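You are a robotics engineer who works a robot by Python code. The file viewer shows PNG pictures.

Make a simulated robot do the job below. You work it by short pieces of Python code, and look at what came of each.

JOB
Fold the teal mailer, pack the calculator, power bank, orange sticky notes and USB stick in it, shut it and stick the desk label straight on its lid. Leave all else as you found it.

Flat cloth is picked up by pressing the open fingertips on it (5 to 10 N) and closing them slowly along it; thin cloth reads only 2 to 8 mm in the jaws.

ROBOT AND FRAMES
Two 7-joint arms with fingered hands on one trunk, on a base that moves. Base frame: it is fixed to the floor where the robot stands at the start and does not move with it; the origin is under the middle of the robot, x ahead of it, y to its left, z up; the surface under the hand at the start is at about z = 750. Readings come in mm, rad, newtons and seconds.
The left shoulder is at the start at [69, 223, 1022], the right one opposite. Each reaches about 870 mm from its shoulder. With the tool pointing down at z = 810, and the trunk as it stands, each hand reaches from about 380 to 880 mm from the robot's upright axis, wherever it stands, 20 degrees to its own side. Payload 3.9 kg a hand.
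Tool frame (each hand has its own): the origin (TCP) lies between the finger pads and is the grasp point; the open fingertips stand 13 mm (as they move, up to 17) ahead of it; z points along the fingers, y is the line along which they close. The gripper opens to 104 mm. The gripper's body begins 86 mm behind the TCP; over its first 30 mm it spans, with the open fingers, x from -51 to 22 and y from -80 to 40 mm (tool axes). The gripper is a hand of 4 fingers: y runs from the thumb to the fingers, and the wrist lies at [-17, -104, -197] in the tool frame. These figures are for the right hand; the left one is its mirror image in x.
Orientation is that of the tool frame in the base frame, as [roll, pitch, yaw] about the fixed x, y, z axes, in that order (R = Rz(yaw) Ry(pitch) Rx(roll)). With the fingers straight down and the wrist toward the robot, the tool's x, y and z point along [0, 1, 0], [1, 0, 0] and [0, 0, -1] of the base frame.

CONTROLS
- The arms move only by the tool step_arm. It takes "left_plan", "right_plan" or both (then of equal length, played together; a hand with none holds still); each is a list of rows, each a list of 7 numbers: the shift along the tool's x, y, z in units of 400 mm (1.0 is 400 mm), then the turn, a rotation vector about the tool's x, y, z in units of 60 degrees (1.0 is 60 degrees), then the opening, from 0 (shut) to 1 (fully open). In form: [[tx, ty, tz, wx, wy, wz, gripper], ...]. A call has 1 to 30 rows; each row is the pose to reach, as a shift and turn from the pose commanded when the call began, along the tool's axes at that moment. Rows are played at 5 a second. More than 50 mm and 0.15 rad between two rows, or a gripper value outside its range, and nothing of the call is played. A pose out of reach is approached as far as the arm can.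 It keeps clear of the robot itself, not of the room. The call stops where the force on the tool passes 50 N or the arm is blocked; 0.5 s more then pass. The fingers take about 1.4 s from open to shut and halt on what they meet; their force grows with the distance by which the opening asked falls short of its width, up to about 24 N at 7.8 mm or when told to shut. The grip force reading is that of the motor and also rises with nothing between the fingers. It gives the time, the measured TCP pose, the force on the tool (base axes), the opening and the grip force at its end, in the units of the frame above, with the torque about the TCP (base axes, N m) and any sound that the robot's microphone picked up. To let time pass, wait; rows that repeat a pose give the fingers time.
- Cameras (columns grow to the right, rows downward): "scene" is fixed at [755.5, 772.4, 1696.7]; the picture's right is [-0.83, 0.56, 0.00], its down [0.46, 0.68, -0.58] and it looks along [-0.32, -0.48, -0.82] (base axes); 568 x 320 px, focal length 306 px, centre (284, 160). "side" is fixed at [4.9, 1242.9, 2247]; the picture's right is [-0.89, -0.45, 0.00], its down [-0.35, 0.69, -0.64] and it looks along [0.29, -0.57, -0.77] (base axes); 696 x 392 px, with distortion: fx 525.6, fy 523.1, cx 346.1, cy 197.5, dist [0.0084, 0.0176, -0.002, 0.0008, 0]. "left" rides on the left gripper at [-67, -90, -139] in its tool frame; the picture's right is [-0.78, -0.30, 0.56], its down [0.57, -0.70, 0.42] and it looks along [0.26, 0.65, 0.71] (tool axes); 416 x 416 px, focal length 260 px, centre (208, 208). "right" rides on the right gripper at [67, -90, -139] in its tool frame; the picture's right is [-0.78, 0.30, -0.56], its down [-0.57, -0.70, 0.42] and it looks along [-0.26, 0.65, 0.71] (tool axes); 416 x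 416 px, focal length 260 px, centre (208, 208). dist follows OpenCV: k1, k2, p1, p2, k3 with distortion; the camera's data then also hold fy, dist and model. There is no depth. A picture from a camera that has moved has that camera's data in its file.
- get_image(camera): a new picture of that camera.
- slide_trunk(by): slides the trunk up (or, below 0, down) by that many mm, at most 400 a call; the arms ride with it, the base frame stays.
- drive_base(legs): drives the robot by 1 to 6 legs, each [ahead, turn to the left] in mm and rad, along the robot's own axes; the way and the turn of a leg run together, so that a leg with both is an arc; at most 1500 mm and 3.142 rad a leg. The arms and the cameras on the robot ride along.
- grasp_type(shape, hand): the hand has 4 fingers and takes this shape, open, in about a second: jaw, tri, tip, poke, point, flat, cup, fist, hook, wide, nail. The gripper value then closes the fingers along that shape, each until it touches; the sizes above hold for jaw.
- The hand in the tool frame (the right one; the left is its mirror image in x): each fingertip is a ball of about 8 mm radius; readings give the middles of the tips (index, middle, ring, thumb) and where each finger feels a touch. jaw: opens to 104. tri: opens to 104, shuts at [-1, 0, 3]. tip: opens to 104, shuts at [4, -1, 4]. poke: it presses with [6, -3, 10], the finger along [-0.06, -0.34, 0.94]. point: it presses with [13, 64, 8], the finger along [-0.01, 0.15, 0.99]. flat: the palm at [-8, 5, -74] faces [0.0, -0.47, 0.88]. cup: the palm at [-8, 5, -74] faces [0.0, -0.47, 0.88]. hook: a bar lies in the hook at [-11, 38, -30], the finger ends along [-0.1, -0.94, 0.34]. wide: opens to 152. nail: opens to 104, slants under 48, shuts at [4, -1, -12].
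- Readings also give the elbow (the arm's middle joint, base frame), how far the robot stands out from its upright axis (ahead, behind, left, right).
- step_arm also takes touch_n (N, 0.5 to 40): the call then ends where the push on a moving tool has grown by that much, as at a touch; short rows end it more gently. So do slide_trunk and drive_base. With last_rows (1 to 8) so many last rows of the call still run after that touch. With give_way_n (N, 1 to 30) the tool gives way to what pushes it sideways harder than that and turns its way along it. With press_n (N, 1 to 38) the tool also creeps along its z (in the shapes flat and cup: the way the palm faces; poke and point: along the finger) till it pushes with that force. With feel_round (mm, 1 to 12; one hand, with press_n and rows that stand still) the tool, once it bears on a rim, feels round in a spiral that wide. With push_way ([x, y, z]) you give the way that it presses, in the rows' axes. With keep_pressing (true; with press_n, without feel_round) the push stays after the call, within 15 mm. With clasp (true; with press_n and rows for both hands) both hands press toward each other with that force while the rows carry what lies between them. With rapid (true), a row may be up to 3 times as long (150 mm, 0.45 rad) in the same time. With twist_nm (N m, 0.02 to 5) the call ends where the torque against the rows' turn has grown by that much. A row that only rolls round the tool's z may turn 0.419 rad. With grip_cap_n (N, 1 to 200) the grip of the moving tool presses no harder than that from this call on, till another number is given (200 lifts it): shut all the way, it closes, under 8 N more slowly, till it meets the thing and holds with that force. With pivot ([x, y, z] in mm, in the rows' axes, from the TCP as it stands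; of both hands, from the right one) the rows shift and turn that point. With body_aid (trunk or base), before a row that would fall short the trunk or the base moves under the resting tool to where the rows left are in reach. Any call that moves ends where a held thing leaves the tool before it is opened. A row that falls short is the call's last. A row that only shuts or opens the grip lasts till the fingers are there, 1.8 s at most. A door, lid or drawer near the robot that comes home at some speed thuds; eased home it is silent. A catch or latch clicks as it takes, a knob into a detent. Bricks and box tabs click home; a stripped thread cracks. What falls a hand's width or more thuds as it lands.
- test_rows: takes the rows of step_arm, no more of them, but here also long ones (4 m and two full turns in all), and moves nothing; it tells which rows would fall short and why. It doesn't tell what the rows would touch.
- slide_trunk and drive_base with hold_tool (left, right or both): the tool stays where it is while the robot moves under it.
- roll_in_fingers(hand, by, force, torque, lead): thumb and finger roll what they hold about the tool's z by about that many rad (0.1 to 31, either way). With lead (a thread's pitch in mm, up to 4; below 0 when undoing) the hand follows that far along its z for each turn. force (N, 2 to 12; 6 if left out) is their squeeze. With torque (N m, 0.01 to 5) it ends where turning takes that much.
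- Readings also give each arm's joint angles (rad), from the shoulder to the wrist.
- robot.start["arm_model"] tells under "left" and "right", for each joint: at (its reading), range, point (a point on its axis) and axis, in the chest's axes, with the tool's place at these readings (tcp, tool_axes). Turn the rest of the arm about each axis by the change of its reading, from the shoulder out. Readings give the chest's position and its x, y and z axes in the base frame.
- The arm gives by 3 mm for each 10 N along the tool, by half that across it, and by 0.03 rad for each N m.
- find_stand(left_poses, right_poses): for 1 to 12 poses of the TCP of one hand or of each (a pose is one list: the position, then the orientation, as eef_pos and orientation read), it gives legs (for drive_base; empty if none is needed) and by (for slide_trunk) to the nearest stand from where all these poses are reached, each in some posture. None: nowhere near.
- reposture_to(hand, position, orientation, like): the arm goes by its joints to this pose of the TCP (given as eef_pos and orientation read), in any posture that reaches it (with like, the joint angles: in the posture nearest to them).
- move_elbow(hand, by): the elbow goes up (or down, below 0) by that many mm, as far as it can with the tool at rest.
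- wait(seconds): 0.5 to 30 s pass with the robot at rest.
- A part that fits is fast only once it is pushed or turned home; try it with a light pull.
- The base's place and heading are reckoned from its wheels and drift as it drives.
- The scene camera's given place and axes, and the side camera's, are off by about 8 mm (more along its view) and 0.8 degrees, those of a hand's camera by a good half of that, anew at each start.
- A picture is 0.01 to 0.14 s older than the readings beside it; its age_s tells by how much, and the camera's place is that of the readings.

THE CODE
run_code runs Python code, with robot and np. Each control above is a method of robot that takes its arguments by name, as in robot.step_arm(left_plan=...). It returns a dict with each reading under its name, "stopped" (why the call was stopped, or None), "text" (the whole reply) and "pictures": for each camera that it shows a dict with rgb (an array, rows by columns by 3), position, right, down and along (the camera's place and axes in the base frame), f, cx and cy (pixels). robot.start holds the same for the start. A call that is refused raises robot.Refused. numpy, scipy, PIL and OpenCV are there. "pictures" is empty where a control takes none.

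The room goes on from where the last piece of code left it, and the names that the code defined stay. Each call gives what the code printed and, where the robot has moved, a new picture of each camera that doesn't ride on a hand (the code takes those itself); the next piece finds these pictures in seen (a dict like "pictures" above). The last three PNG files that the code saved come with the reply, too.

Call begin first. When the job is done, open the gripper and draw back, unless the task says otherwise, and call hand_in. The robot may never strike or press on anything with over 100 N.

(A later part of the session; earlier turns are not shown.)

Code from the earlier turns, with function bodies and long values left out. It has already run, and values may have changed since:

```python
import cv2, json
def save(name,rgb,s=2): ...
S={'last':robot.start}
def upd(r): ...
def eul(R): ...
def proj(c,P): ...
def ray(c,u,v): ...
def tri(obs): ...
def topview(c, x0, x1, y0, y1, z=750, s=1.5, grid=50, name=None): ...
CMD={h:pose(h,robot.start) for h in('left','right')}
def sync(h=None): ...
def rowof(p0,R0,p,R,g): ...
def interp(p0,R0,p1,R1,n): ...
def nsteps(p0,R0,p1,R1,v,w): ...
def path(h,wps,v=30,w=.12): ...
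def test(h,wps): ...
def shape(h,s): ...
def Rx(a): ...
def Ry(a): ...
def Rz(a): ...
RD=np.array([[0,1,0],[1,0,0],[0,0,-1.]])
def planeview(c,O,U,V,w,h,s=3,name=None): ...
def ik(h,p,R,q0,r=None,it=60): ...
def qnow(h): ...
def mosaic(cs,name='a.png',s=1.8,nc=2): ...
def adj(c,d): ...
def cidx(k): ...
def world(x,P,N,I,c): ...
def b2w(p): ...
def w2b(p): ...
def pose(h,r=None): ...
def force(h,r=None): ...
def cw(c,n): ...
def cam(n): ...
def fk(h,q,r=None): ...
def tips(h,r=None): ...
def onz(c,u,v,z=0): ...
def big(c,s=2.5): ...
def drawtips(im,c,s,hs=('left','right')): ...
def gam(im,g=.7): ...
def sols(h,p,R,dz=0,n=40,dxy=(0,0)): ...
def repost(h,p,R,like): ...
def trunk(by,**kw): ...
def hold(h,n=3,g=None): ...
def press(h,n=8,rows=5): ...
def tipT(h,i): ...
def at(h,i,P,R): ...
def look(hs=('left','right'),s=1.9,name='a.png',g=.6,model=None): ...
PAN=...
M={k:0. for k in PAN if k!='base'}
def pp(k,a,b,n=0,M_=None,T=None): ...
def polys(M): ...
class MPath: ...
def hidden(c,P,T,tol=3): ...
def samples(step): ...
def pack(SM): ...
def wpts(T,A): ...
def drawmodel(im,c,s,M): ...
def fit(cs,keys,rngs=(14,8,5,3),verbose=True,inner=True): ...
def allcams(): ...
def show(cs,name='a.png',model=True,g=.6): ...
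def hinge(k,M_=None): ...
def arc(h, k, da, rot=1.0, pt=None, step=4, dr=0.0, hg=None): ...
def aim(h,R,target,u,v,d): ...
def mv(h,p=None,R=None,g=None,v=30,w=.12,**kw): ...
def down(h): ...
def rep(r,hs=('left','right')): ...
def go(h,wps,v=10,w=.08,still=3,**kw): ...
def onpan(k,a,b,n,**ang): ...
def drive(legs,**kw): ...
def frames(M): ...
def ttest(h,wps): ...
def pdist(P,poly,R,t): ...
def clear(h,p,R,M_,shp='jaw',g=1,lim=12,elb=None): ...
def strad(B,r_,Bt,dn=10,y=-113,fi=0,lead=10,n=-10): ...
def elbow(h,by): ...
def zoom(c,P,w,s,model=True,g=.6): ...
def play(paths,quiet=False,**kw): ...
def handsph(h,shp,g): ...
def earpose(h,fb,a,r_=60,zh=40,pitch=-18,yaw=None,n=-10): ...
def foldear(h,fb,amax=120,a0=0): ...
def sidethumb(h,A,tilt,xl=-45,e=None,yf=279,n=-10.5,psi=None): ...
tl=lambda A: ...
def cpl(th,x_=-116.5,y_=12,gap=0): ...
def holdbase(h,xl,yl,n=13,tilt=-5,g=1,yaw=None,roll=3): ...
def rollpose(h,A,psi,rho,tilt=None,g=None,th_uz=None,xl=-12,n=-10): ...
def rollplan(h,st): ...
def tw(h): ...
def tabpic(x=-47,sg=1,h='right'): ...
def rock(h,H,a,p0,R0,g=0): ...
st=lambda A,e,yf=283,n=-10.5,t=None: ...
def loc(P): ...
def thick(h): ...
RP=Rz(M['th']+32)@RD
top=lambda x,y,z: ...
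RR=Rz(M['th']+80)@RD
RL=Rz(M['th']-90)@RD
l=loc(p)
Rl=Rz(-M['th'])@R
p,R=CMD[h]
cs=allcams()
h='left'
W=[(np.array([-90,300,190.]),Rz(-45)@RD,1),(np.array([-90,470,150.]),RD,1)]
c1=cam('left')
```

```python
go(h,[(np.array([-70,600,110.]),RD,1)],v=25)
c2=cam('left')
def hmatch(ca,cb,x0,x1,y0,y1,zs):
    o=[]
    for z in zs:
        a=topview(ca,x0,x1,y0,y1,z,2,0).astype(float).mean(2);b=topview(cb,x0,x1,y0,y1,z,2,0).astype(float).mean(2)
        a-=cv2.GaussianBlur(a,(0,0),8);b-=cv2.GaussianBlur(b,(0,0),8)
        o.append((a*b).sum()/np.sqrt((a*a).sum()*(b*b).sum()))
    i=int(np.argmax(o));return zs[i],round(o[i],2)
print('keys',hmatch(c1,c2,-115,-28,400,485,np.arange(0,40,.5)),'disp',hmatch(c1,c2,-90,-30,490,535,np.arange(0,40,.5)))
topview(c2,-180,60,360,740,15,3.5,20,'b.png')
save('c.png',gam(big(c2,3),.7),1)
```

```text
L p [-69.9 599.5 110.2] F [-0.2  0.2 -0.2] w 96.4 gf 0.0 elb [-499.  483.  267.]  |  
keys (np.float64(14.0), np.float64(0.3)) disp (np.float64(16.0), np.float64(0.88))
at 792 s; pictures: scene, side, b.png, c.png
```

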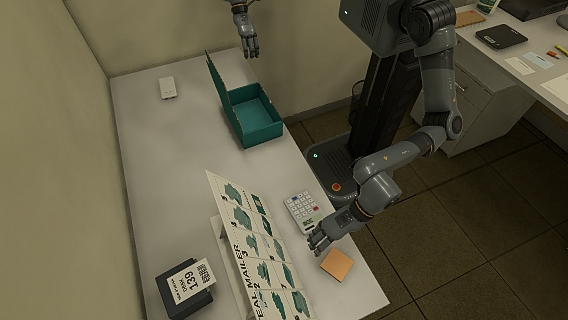

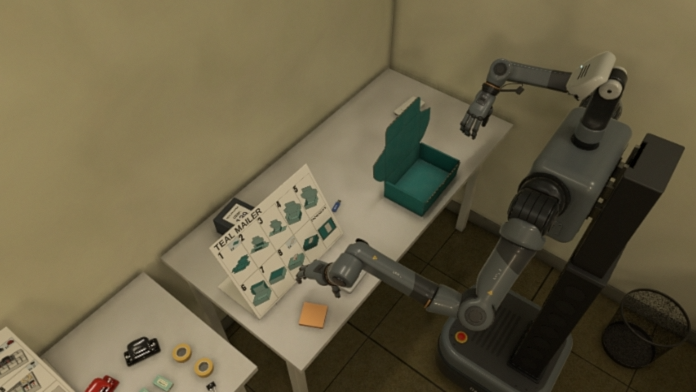

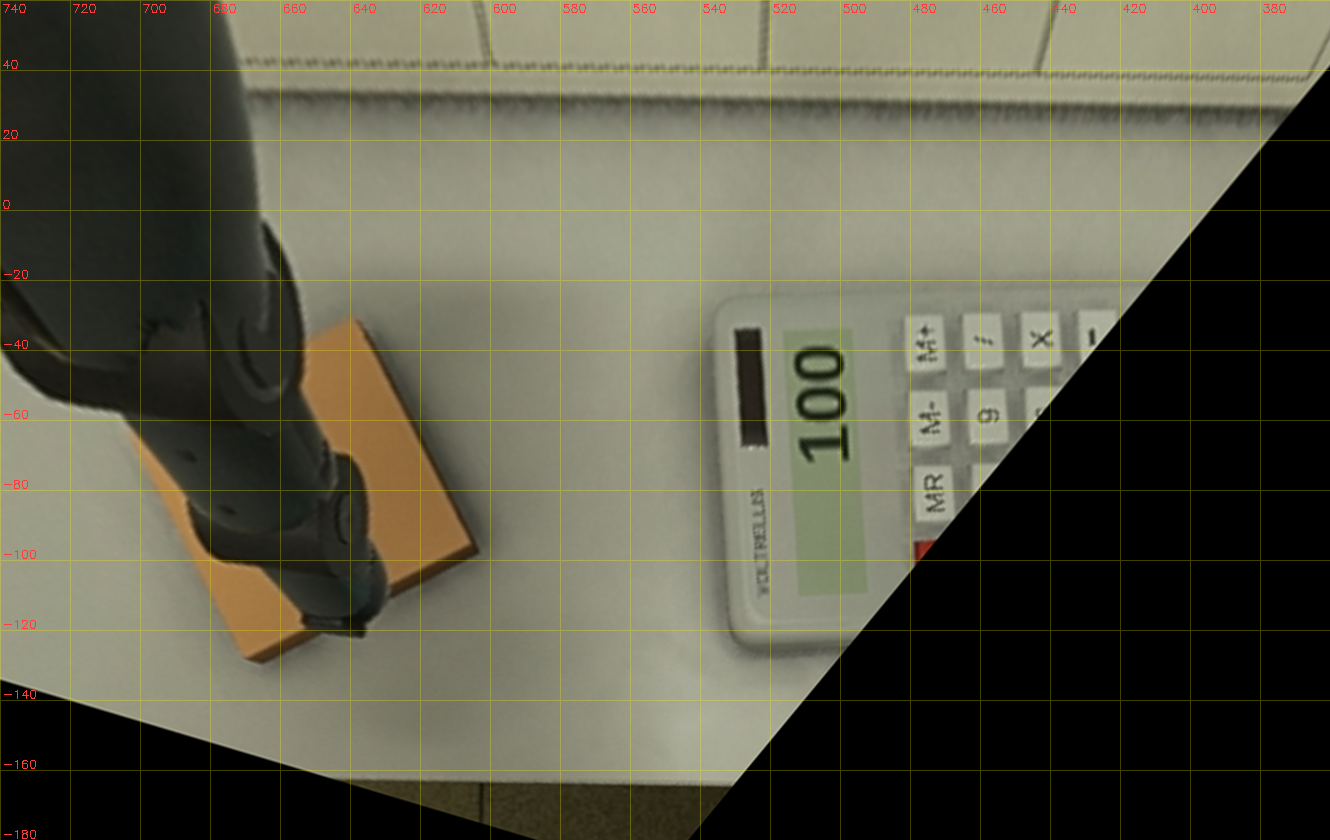

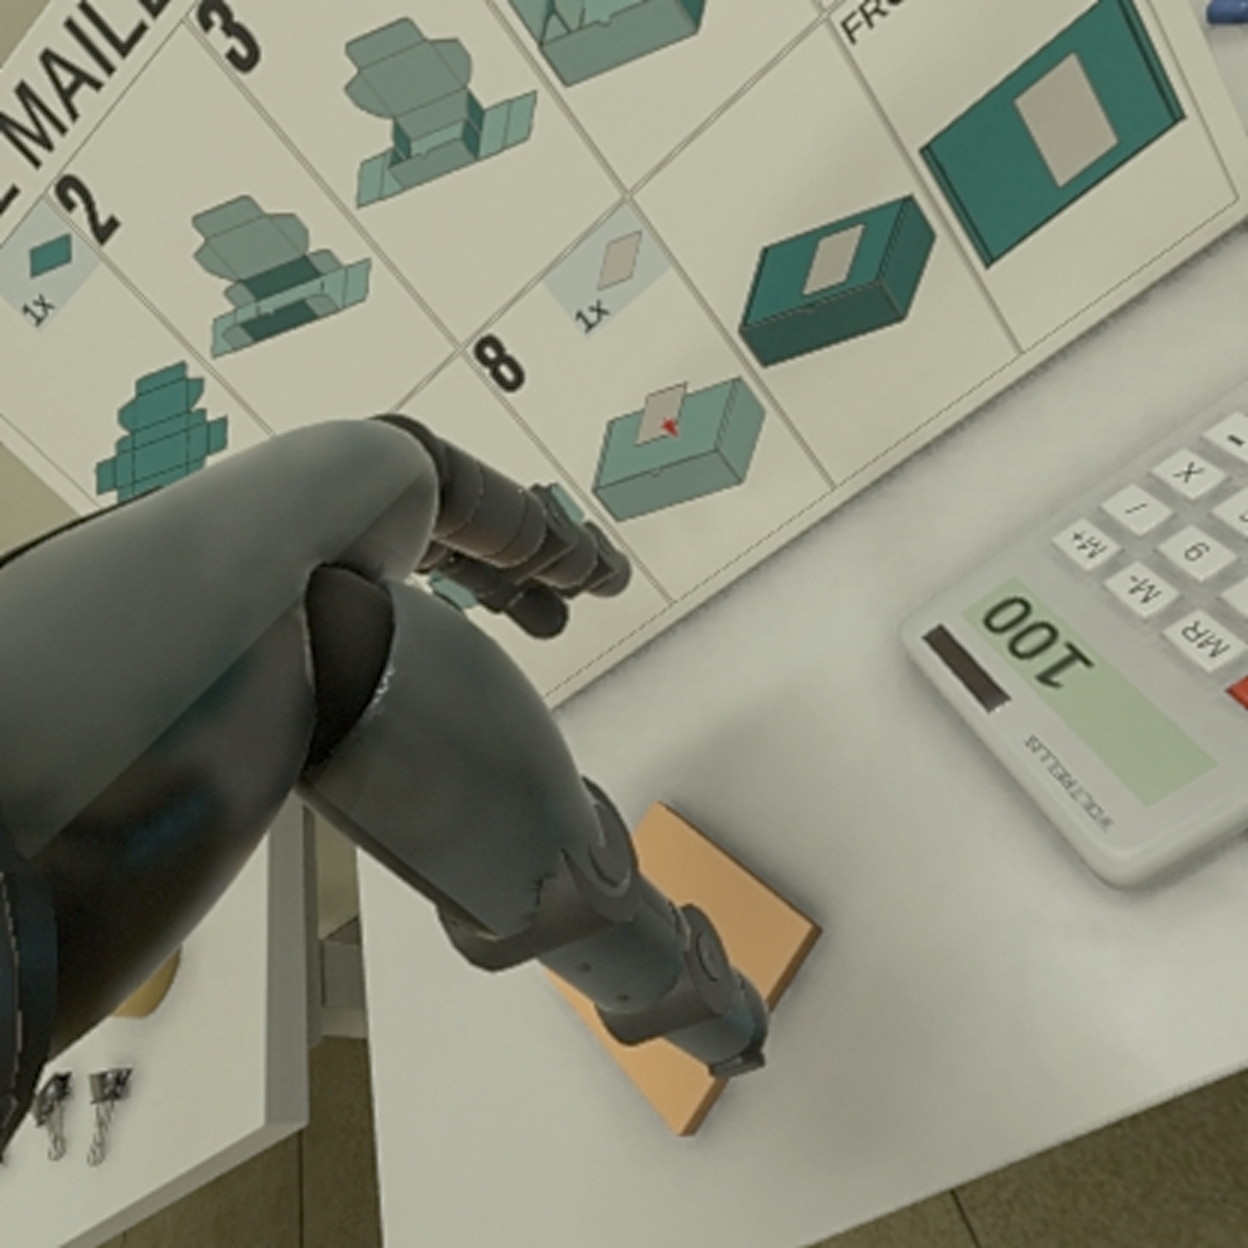

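```python
Rc=Rz(2.3)@RD; pc=np.array([-71.5,457,0.])
go(h,[(pc+[0,0,70],Rc,1)],v=25)
shape(h,'wide')
r=go(h,[(pc+[0,0,45],Rc,.78)],v=10,still=5); print(r['left_fingertips'],tips(h))
c=cam('left'); im=gam(big(c,3),.7); drawtips(im,c,3)
for t in tips(h):
    u,v=proj(c,[t[0],t[1],10])[0]*3; cv2.circle(im,(int(u),int(v)),20,(0,255,0),1)
save('b.png',im,1)
```

```text
L p [-70.  456.8  70.1] F [ 0.1 -0.5 -0.1] w 96.4 gf 0.0 elb [-521.  421.  225.]  |  
L p [-70.6 456.4  44.8] F [ 0.   0.3 -0.3] w 119.4 gf 0.0 elb [-524.  415.  221.]  |  
[[-13.0, 65.4, -0.7], [11.4, 66.5, 0.1], [35.4, 67.7, -3.8], [-0.5, -65.8, -2.2]] [[  -4.74  446.15   45.67]
 [  -4.65  470.58   45.  ]
 [  -4.46  494.59   49.02]
 [-136.35  453.18   46.76]]
at 799 s; pictures: scene, side, b.png
```

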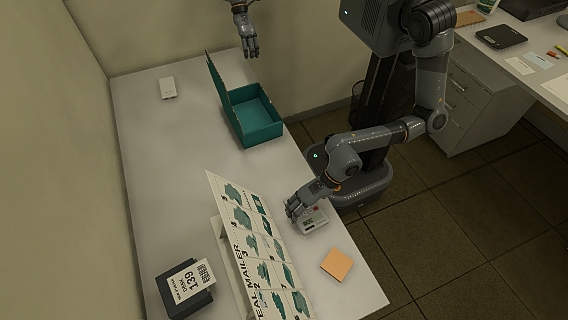

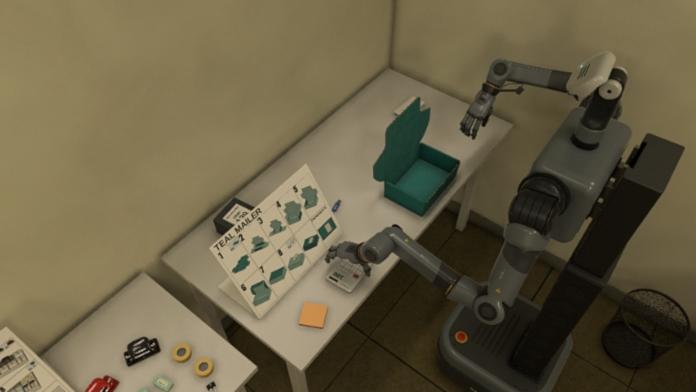

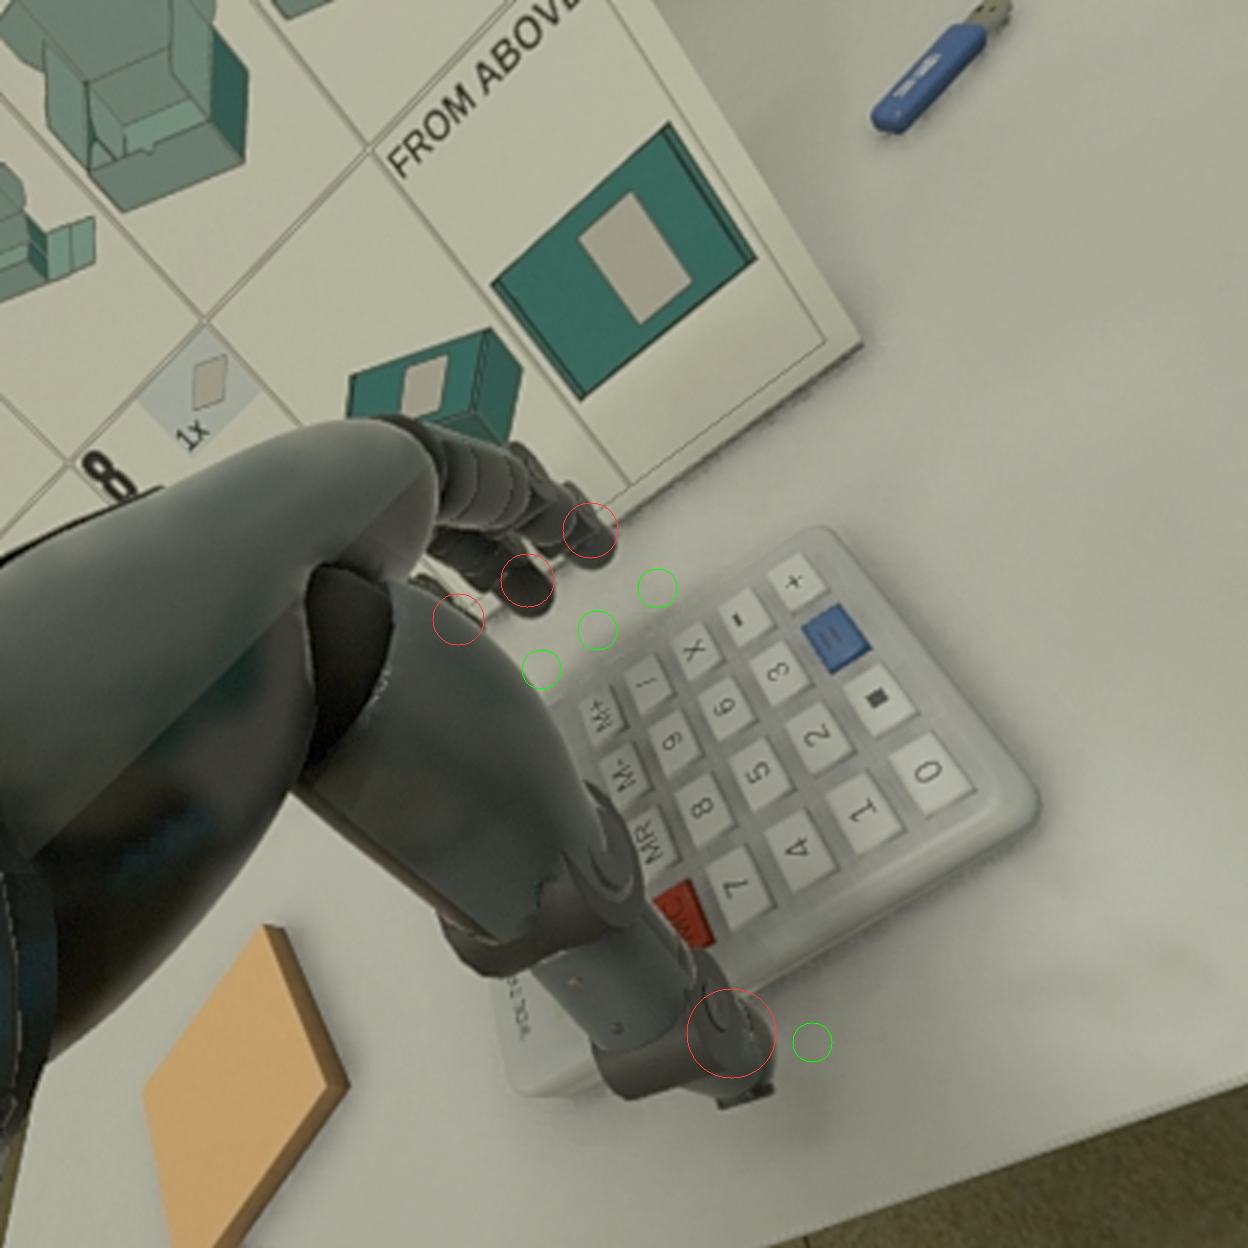

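```python
Rc=Rz(2.3)@Ry(-1)@RD
r=go(h,[(pc+[0,0,20],Rc,.74)],v=8,still=1)
r=go(h,[(pc+[0,0,6],Rc,.74)],v=2,still=0,touch_n=2.5); zt=pose(h)[0][2]; print(zt,tips(h))
r=go(h,[(pc+[0,0,zt+3.5],Rc,.74)],v=3,still=2)
r=play({h:hold(h,6,g=.4)},grip_cap_n=16); print(tips(h),r['left_fingertips'])
sync(h);p,R=CMD[h]
r=go(h,[(p+[0,0,25],R,.4)],v=4,still=4)
c=cam('left'); im=gam(big(c,3),.7); drawtips(im,c,3);save('b.png',im,1)
```

```text
L p [-71.8 455.8  20.6] F [-0.1  0.9 -0.1] w 113.0 gf 0.0 elb [-523.  406.  216.]  |  
L p [-70.9 456.2   9.1] F [0.1 0.8 0.7] w 114.0 gf 0.0 elb [-520.  401.  217.] T{'m': [12, 68, 10]} | STOP stopped in row 7 (left hand): the force on the tool changed by as much as was asked; the c 
9.100000000000023 [[  -7.51  445.54   10.65]
 [  -7.34  469.36    8.29]
 [  -8.37  493.25   11.72]
 [-136.15  454.12    8.55]]
L p [-72.9 457.5  13. ] F [-0.3 -0.2 -0. ] w 112.7 gf 0.0 elb [-525.  404.  217.]  |  
L p [-72.4 457.5  12.1] F [ 0.  -0.3  1.2] w 94.0 gf 15.9 elb [-524.  404.  217.] T{'i': [-12, 50, -4], 'm': [11, 49, 4], 'r': [34, 48, 0], 't': [0, -51, -3]} |  
[[ -16.86  448.6     9.75]
 [ -18.5   470.76    9.37]
 [ -18.93  493.84   12.72]
 [-131.05  454.74   10.42]] [[-11.3, 55.1, 3.2], [10.9, 54.4, 3.7], [34.0, 55.0, 0.5], [-0.3, -58.7, 0.7]]
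L p [-70.6 458.1  36.3] F [ 0.1 -0.2 -1.1] w 95.1 gf 15.7 elb [-525.  410.  220.] T{'i': [-12, 50, -2], 'm': [11, 50, 4], 'r': [34, 49, 0], 't': [-1, -50, -2]} |
at 808 s; pictures: scene, side, b.png
```

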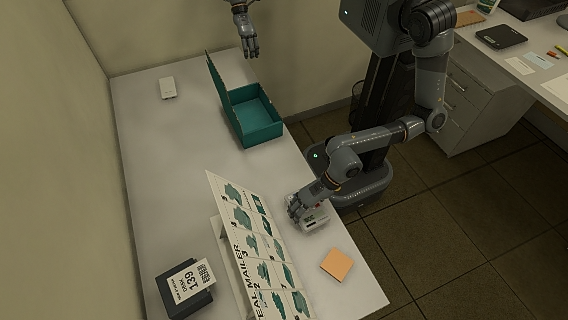

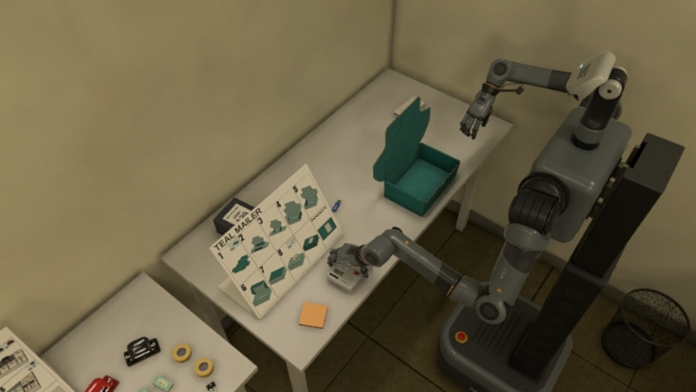

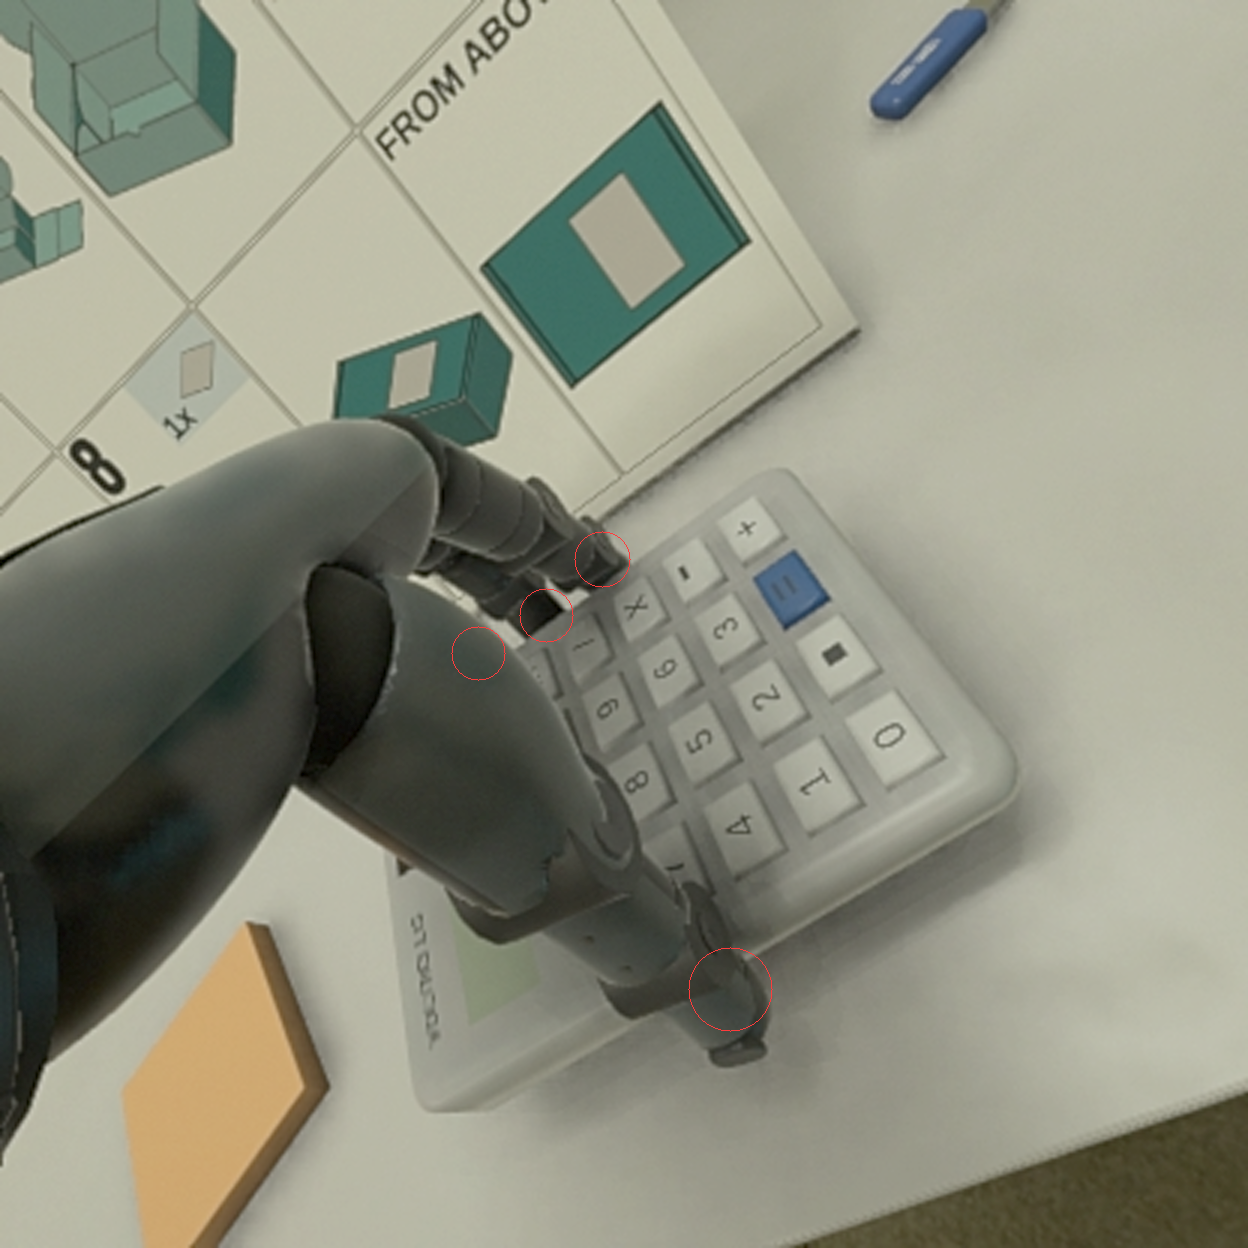

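```python
Rp=Rz(M['th']-90)@Ry(-1)@RD
pt=pp('base',-3,42,0);pt[2]=0
W=[(np.array([-78,458,130.]),R,.4),(np.array([-90,300,130.]),Rz(-45)@Ry(-1)@RD,.4),(np.array([-75,150,130.]),Rp,.4),(pt+[0,0,110],Rp,.4)]
print(ttest(h,[w[:2] for w in W]))
go(h,W,v=14,w=.07)
cs=allcams(); fit(cs,['x','y','th'],[4,4,2]); show(cs)
zc=pose(h)[0][2]
topview(cs[0],-150,50,-130,140,zc+1,5,10,'b.png'); print(M['x'],M['y'],M['th'])
```

```text
every row is in reach
L p [-56.1  37.4 110.7] F [ 0.2 -0.1 -1. ] w 96.8 gf 15.6 elb [-325.  354.  258.] T{'i': [-12, 50, -1], 'm': [11, 50, 4], 'r': [34, 49, 0], 't': [0, -49, -2]} |  
x=-51.5±0.1 y=-3.8±0.2 th=0.9±0.1 n [58, 59, 166, 187] med 0.36
-51.499360879715475 -3.763227174928656 0.8837005716658599
at 818 s; pictures: scene, side, a.png, b.png
```

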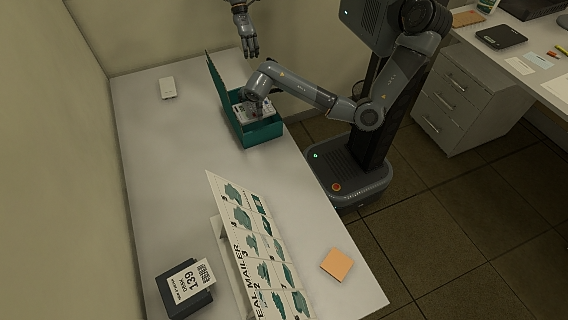

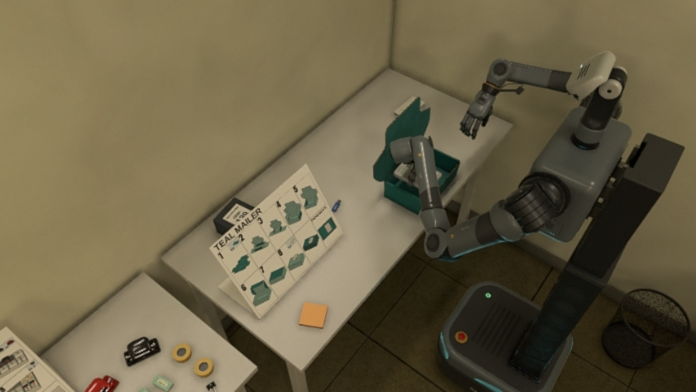

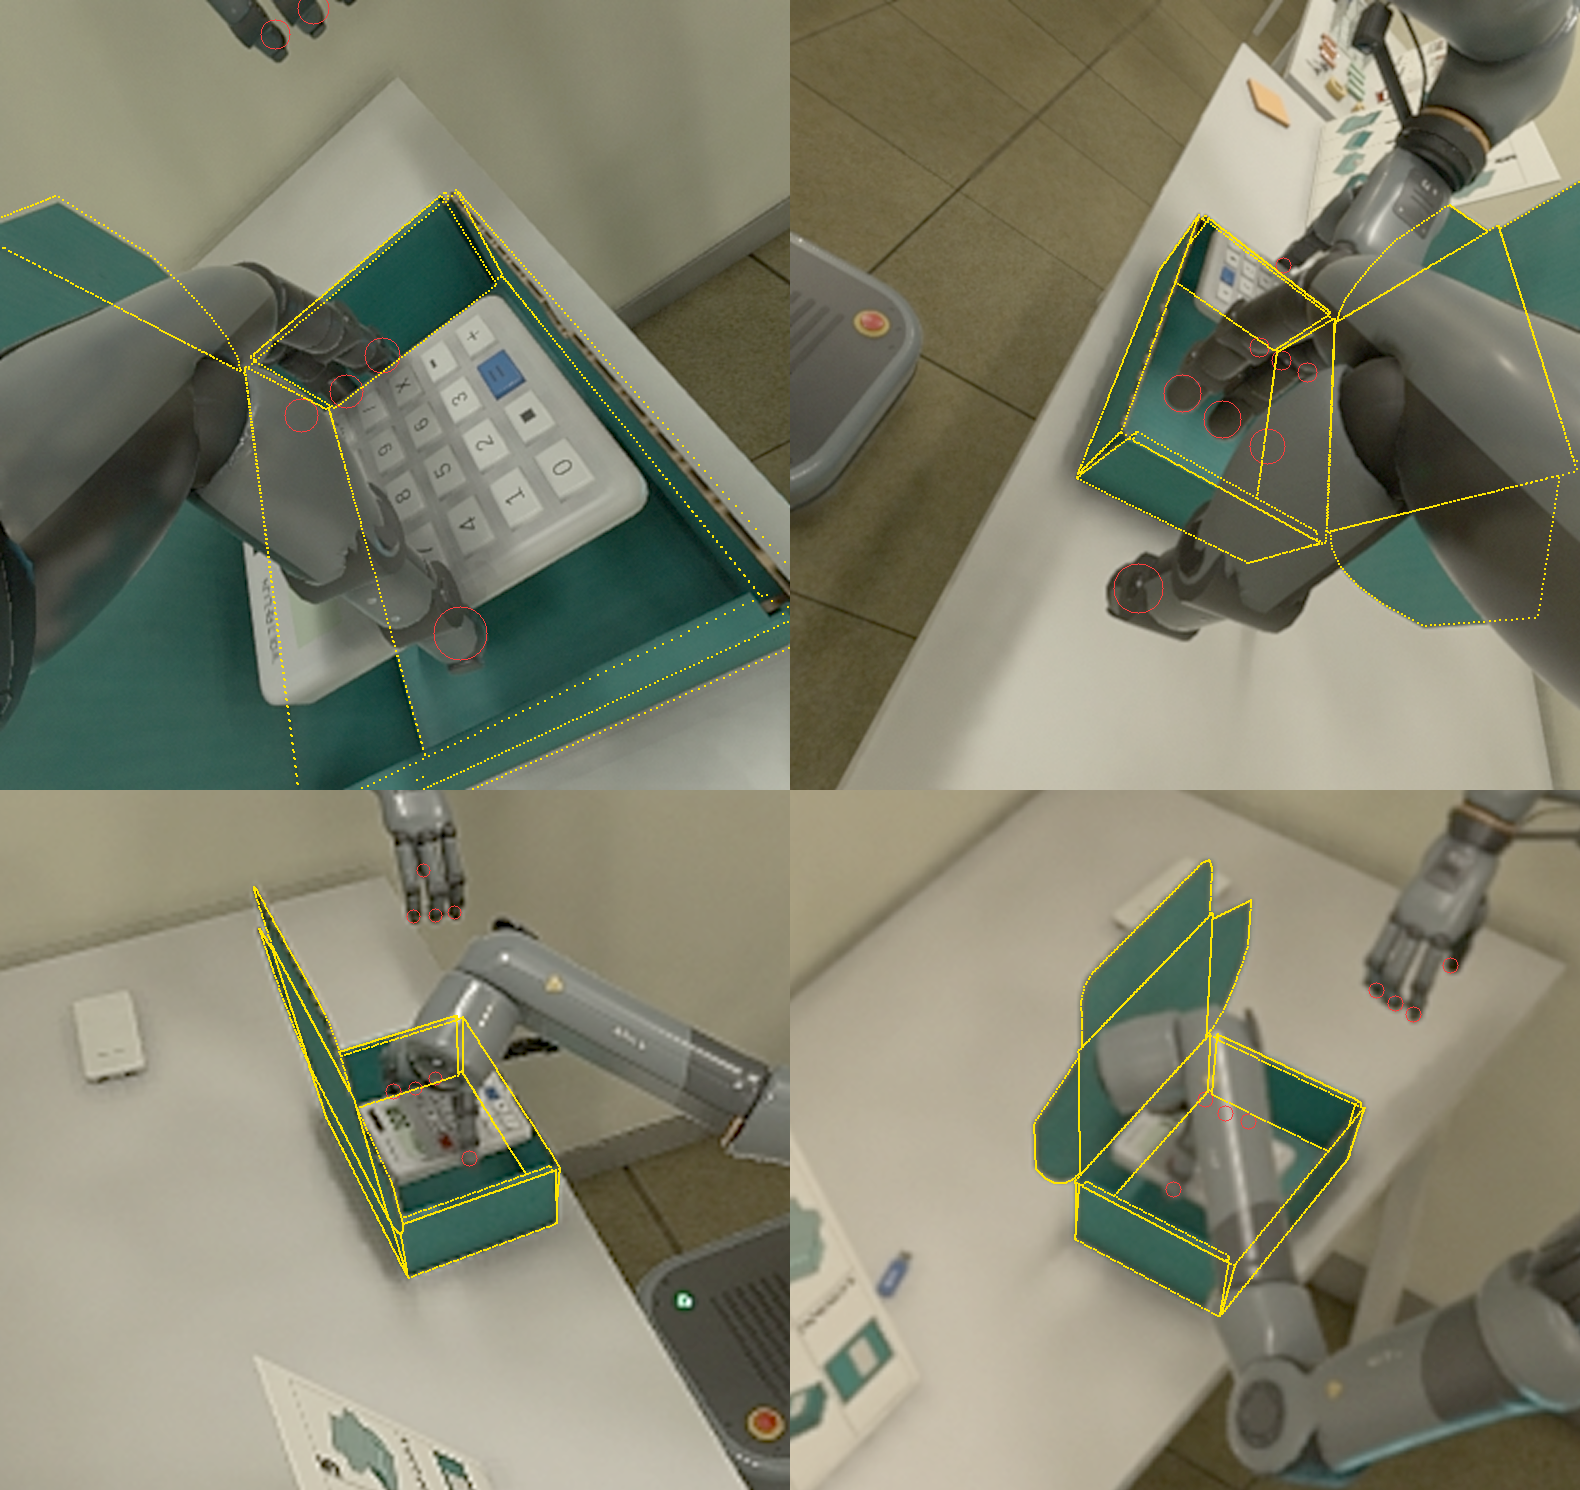

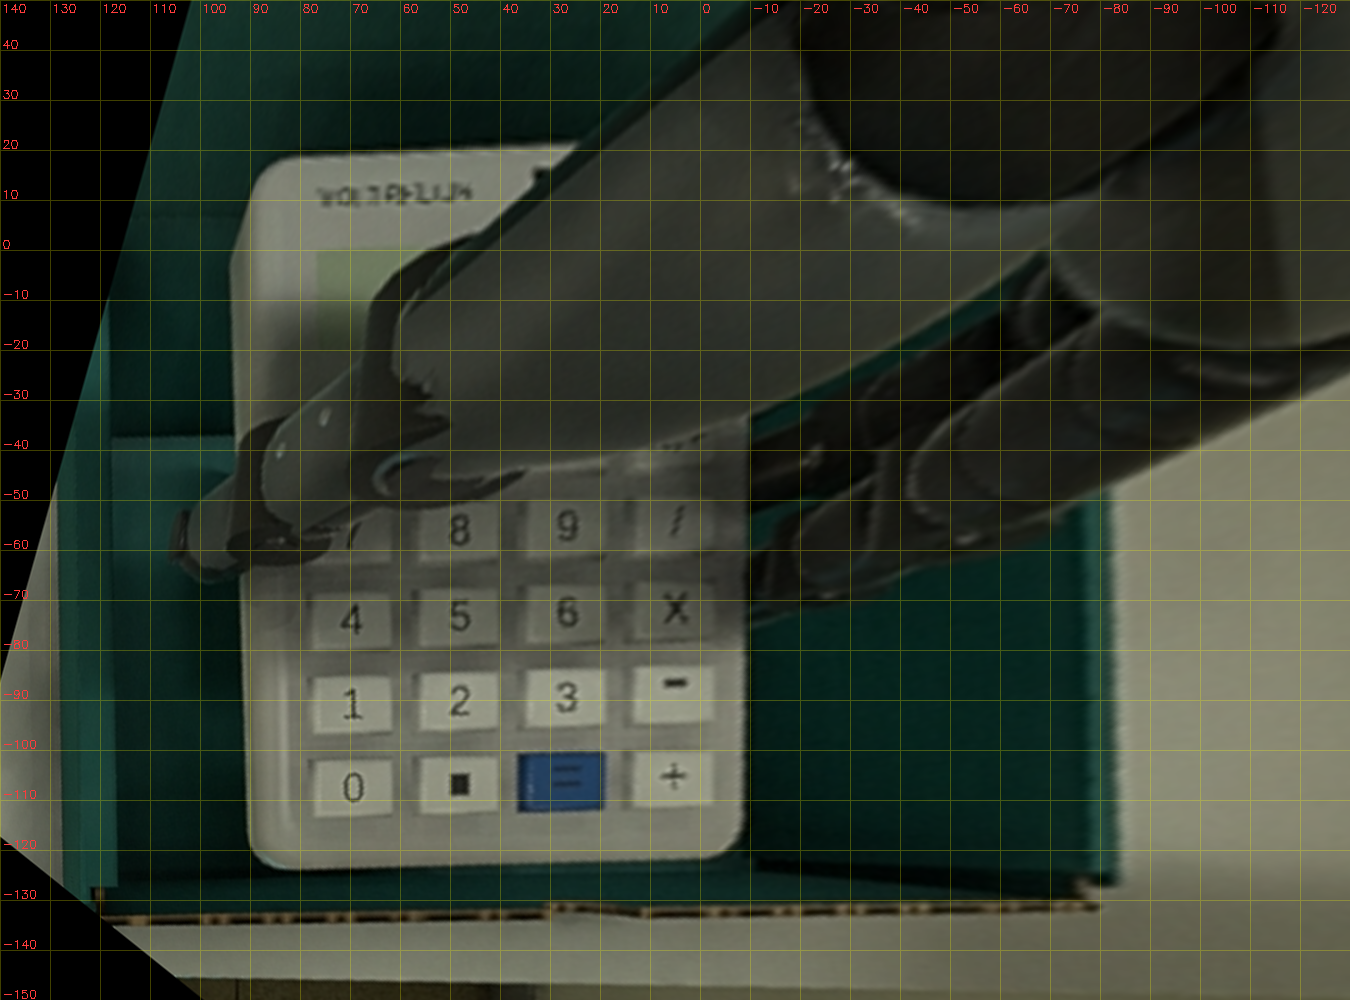

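```python
pt=pp('base',-1,43,0);pt[2]=0
go(h,[(pt+[0,0,70],Rp,.4),(pt+[0,0,28],Rp,.4)],v=6,still=2)
r=go(h,[(pt+[0,0,10],Rp,.4)],v=2,still=0,touch_n=3); print(tips(h))
sync(h)
r=play({h:hold(h,5,g=.71)},grip_cap_n=200); print(tips(h))
p,R=CMD[h]
go(h,[(p+[0,0,30],R,.71),(p+[0,0,115],R,.71),(p+[-30,110,170],R,.71)],v=10)
shape(h,'jaw')
cs=allcams(); fit(cs,['x','y','th'],[4,4,2]); show(cs)
topview(cs[0],-150,50,-130,140,18,5,10,'b.png')
```

```text
L p [-54.8  39.   28.3] F [ 0.2 -0.3 -1.1] w 95.7 gf 16.0 elb [-334.  337.  250.] T{'i': [-13, 49, -3], 'm': [11, 50, 5], 'r': [34, 48, 0], 't': [0, -50, -2]} |  
L p [-54.8  38.8  17.3] F [-0.5  0.4  0. ] w 96.0 gf 15.9 elb [-335.  332.  249.] T{'i': [-12, 50, -1], 'm': [11, 49, 4], 'r': [35, 49, 0], 't': [0, -50, -2]} | STOP stopped in row 8 (left hand): the force on the tool changed by as much as was asked; the c 
[[-66.33 -17.38  14.55]
 [-42.96 -15.35  13.65]
 [-20.54 -16.27  17.89]
 [-55.67  96.49  14.02]]
L p [-54.7  38.8  17. ] F [-0.3 -0.   0.2] w 106.8 gf 0.0 elb [-336.  332.  248.]  |  
[[-66.38 -22.74  16.85]
 [-43.48 -21.93  14.29]
 [-19.28 -22.67  19.36]
 [-56.39 101.63  15.99]]
L p [-83.3 149.2 189. ] F [-0.2  0.3 -0.2] w 106.8 gf 0.0 elb [-357.  426.  268.]  |  
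x=-51.4±0.1 y=-4.1±0.2 th=0.9±0.1 n [89, 87, 231, 204] med 0.31
at 832 s; pictures: scene, side, a.png, b.png
```

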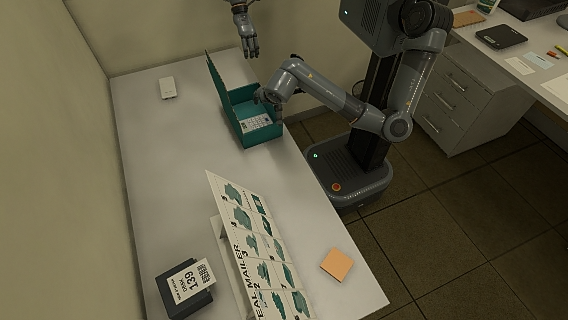

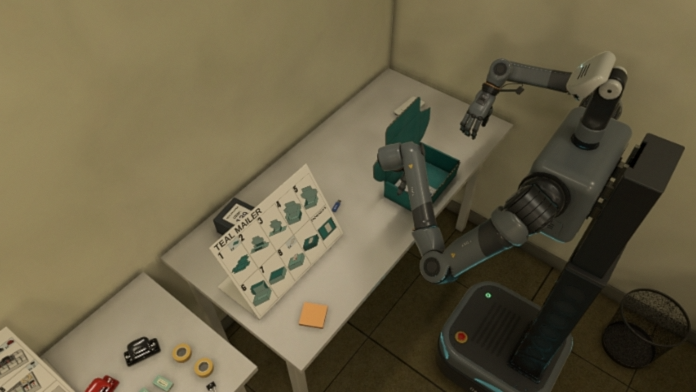

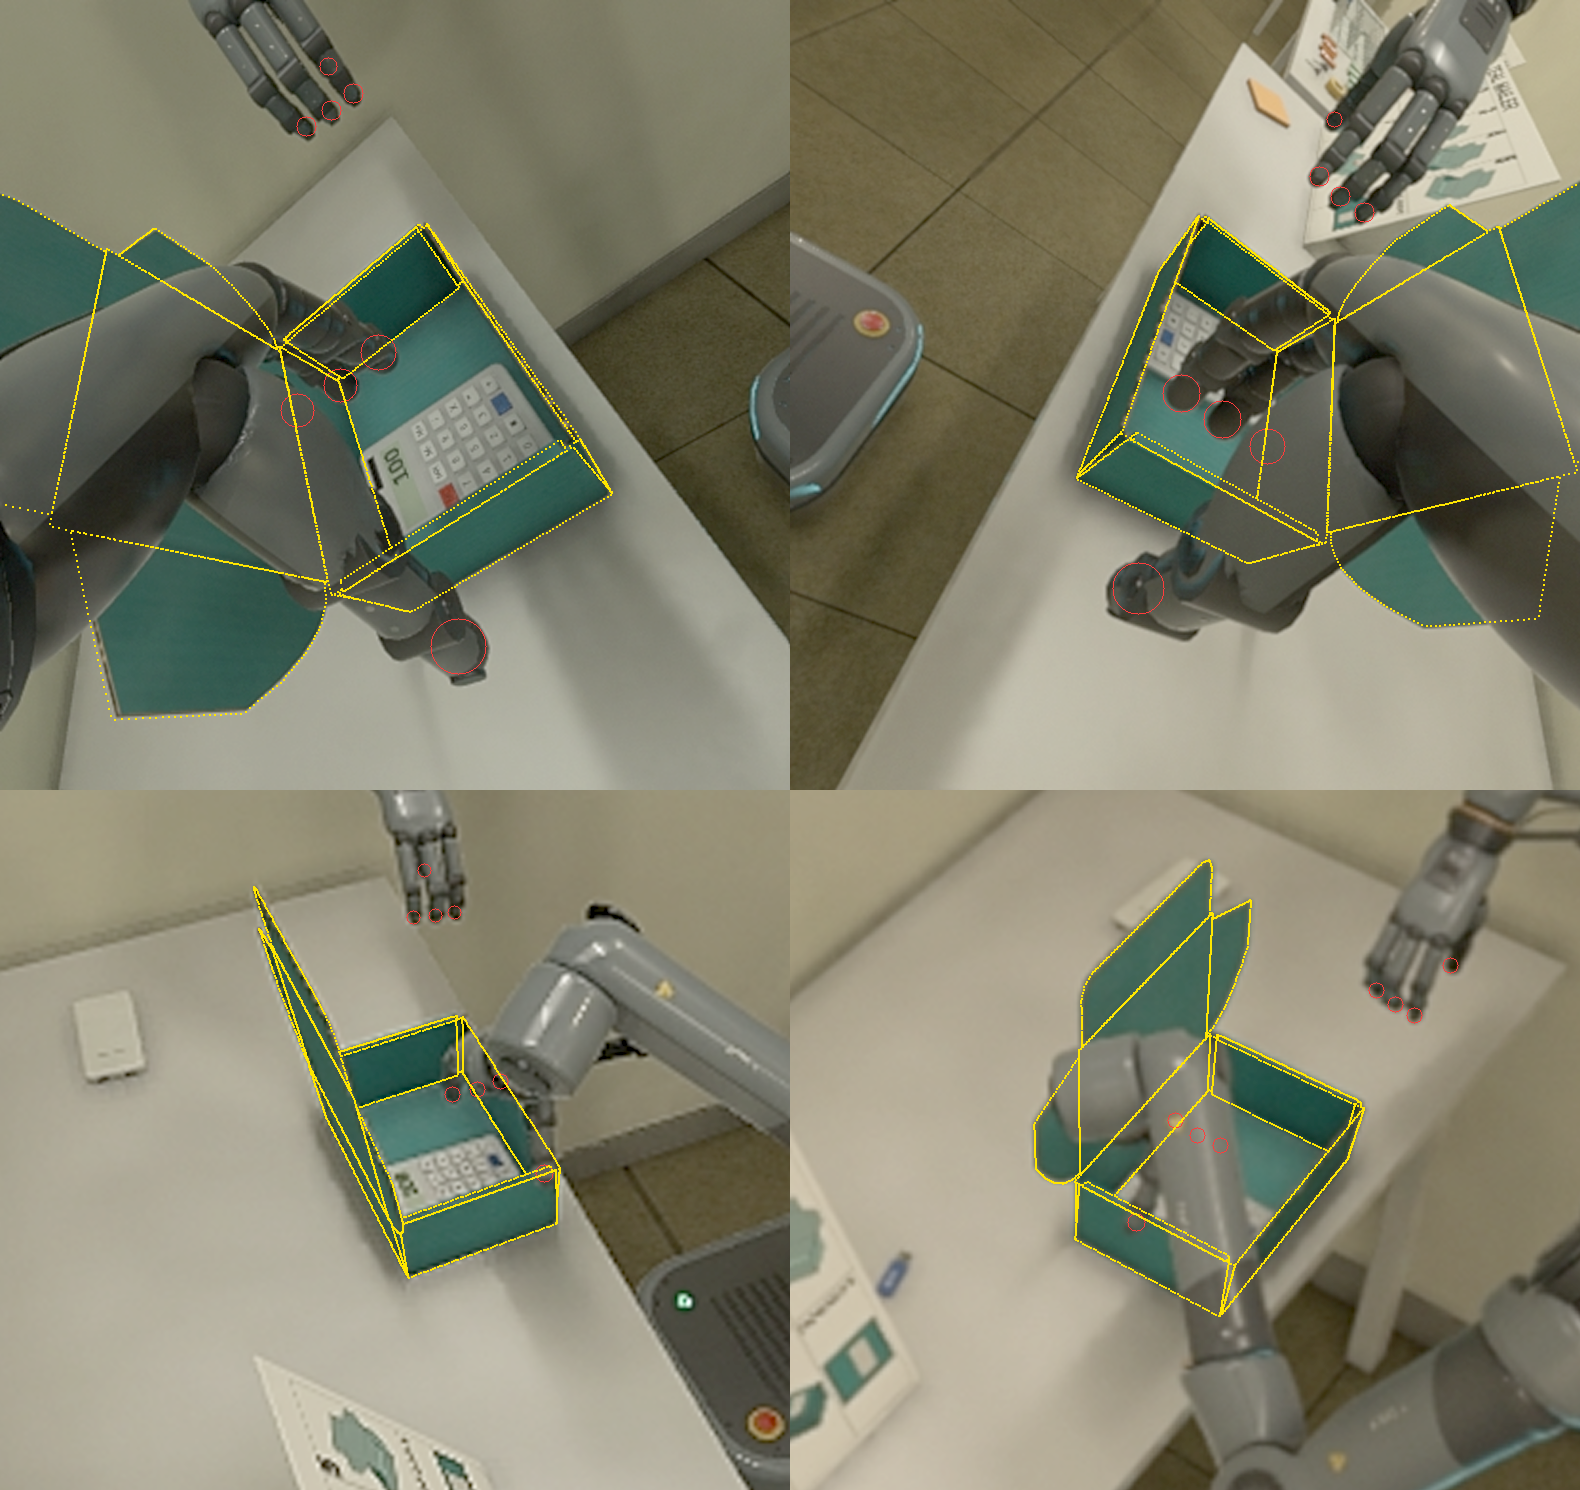

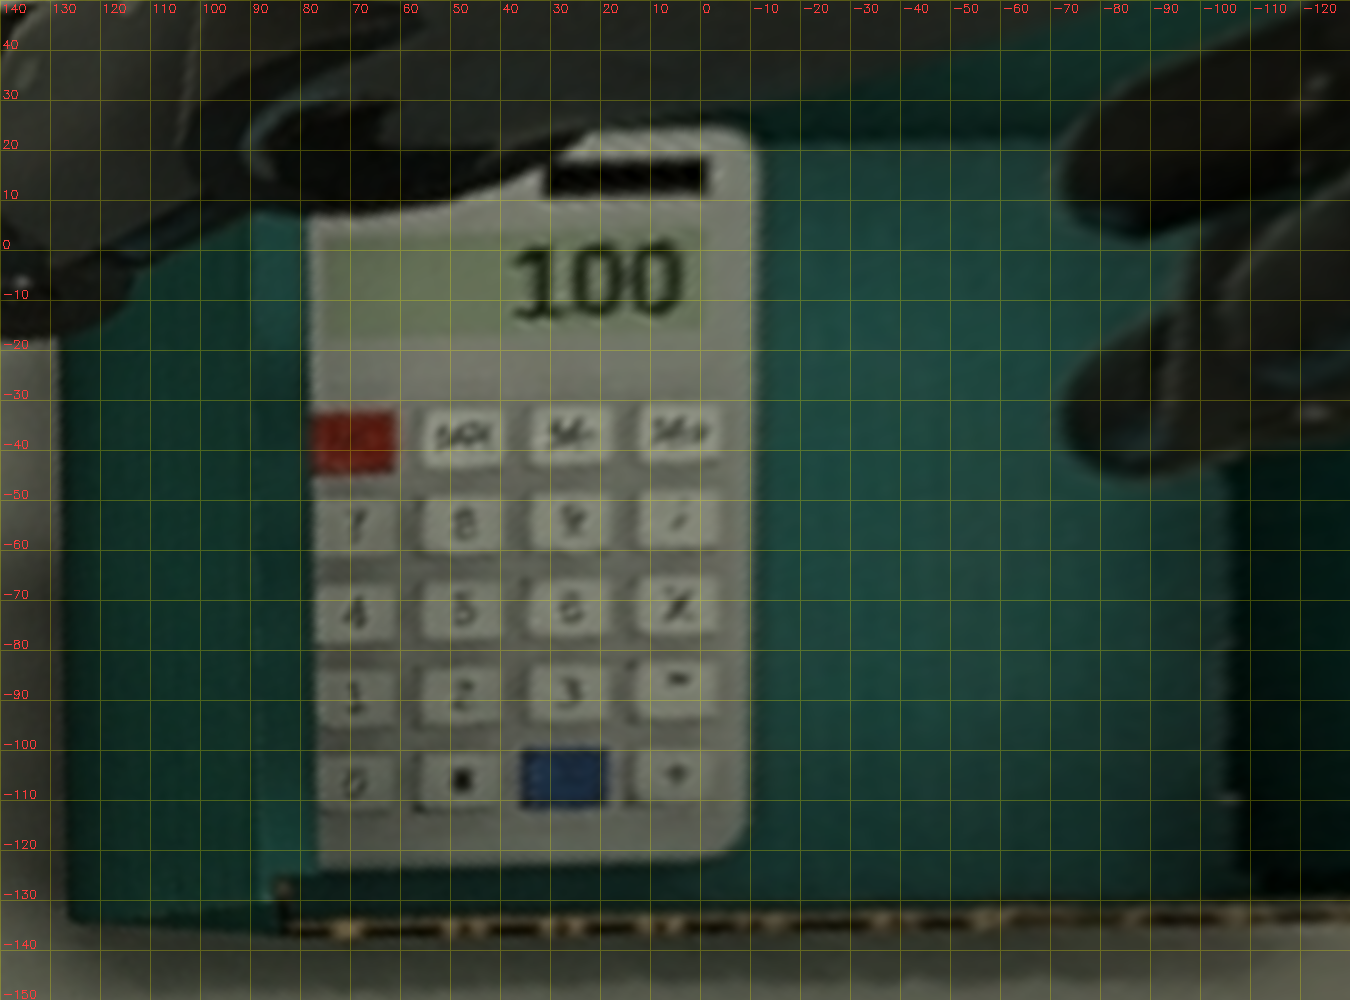

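```python
go('left',[(np.array([-70,330,190.]),Rz(-60)@RD,1)],v=25)
drive([[120,0]],hold_tool='both'); sync('left');sync('right')
print(b2w(S['last']['chest position']))
h='right'
W=[(np.array([-60,-300,190.]),Rz(60)@RD,1),(np.array([80,-330,170.]),Rz(20)@RD,1),(np.array([170,-380,120.]),RD,1)]
print(ttest(h,[w[:2] for w in W]+[(np.array([222,-340,14.]),RD)]))
for w in W: print(clear(h,w[0],w[1],M))
```

```text
L p [-67.5 331.5 189.6] F [-0.   0.3  0.2] w 101.7 gf 0.0 elb [-440.  480.  271.]  |  
L p [-68.9 329.8 189.7] F [ 0.3 -0.5 -0.6] w 101.7 gf 0.1 elb [-438.  479.  271.]  | R p [-142.4 -205.1  191.5] F [0.2 0.4 0.5] w 64.4 gf 0.1 elb [-459. -421.  408.]  |  
chest [-449.5    69.79  484.9 ]
[-449.5    69.79  484.9 ]
every row is in reach
at 837 s; pictures: scene, side
```

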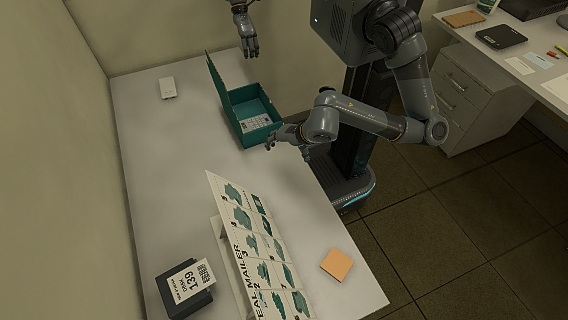

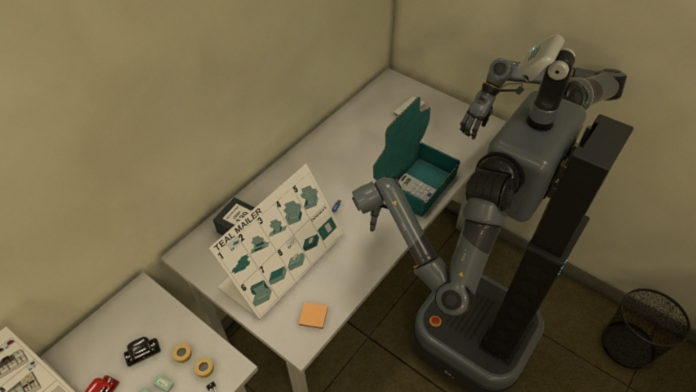

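```python
go(h,W,v=25)
c1=cam('right')
go(h,[(np.array([215,-375,70.]),RD,1)],v=20)
c2=cam('right')
a=topview(c1,150,300,-450,-250,15,3.8,10);b=topview(c2,150,300,-450,-250,15,3.8,10)
save('b.png',np.hstack([a,b]),1)
save('c.png',gam(big(c2,3),.8),1)
```

```text
R p [ 168.7 -379.9  120.4] F [ 0.3  0.1 -0.1] w 94.3 gf 0.1 elb [-277. -400.  366.]  |  
R p [ 213.6 -376.2   69.3] F [ 0.4 -0.1 -0.1] w 94.3 gf 0.0 elb [-226. -357.  339.]  |
at 844 s; pictures: scene, side, b.png, c.png
```

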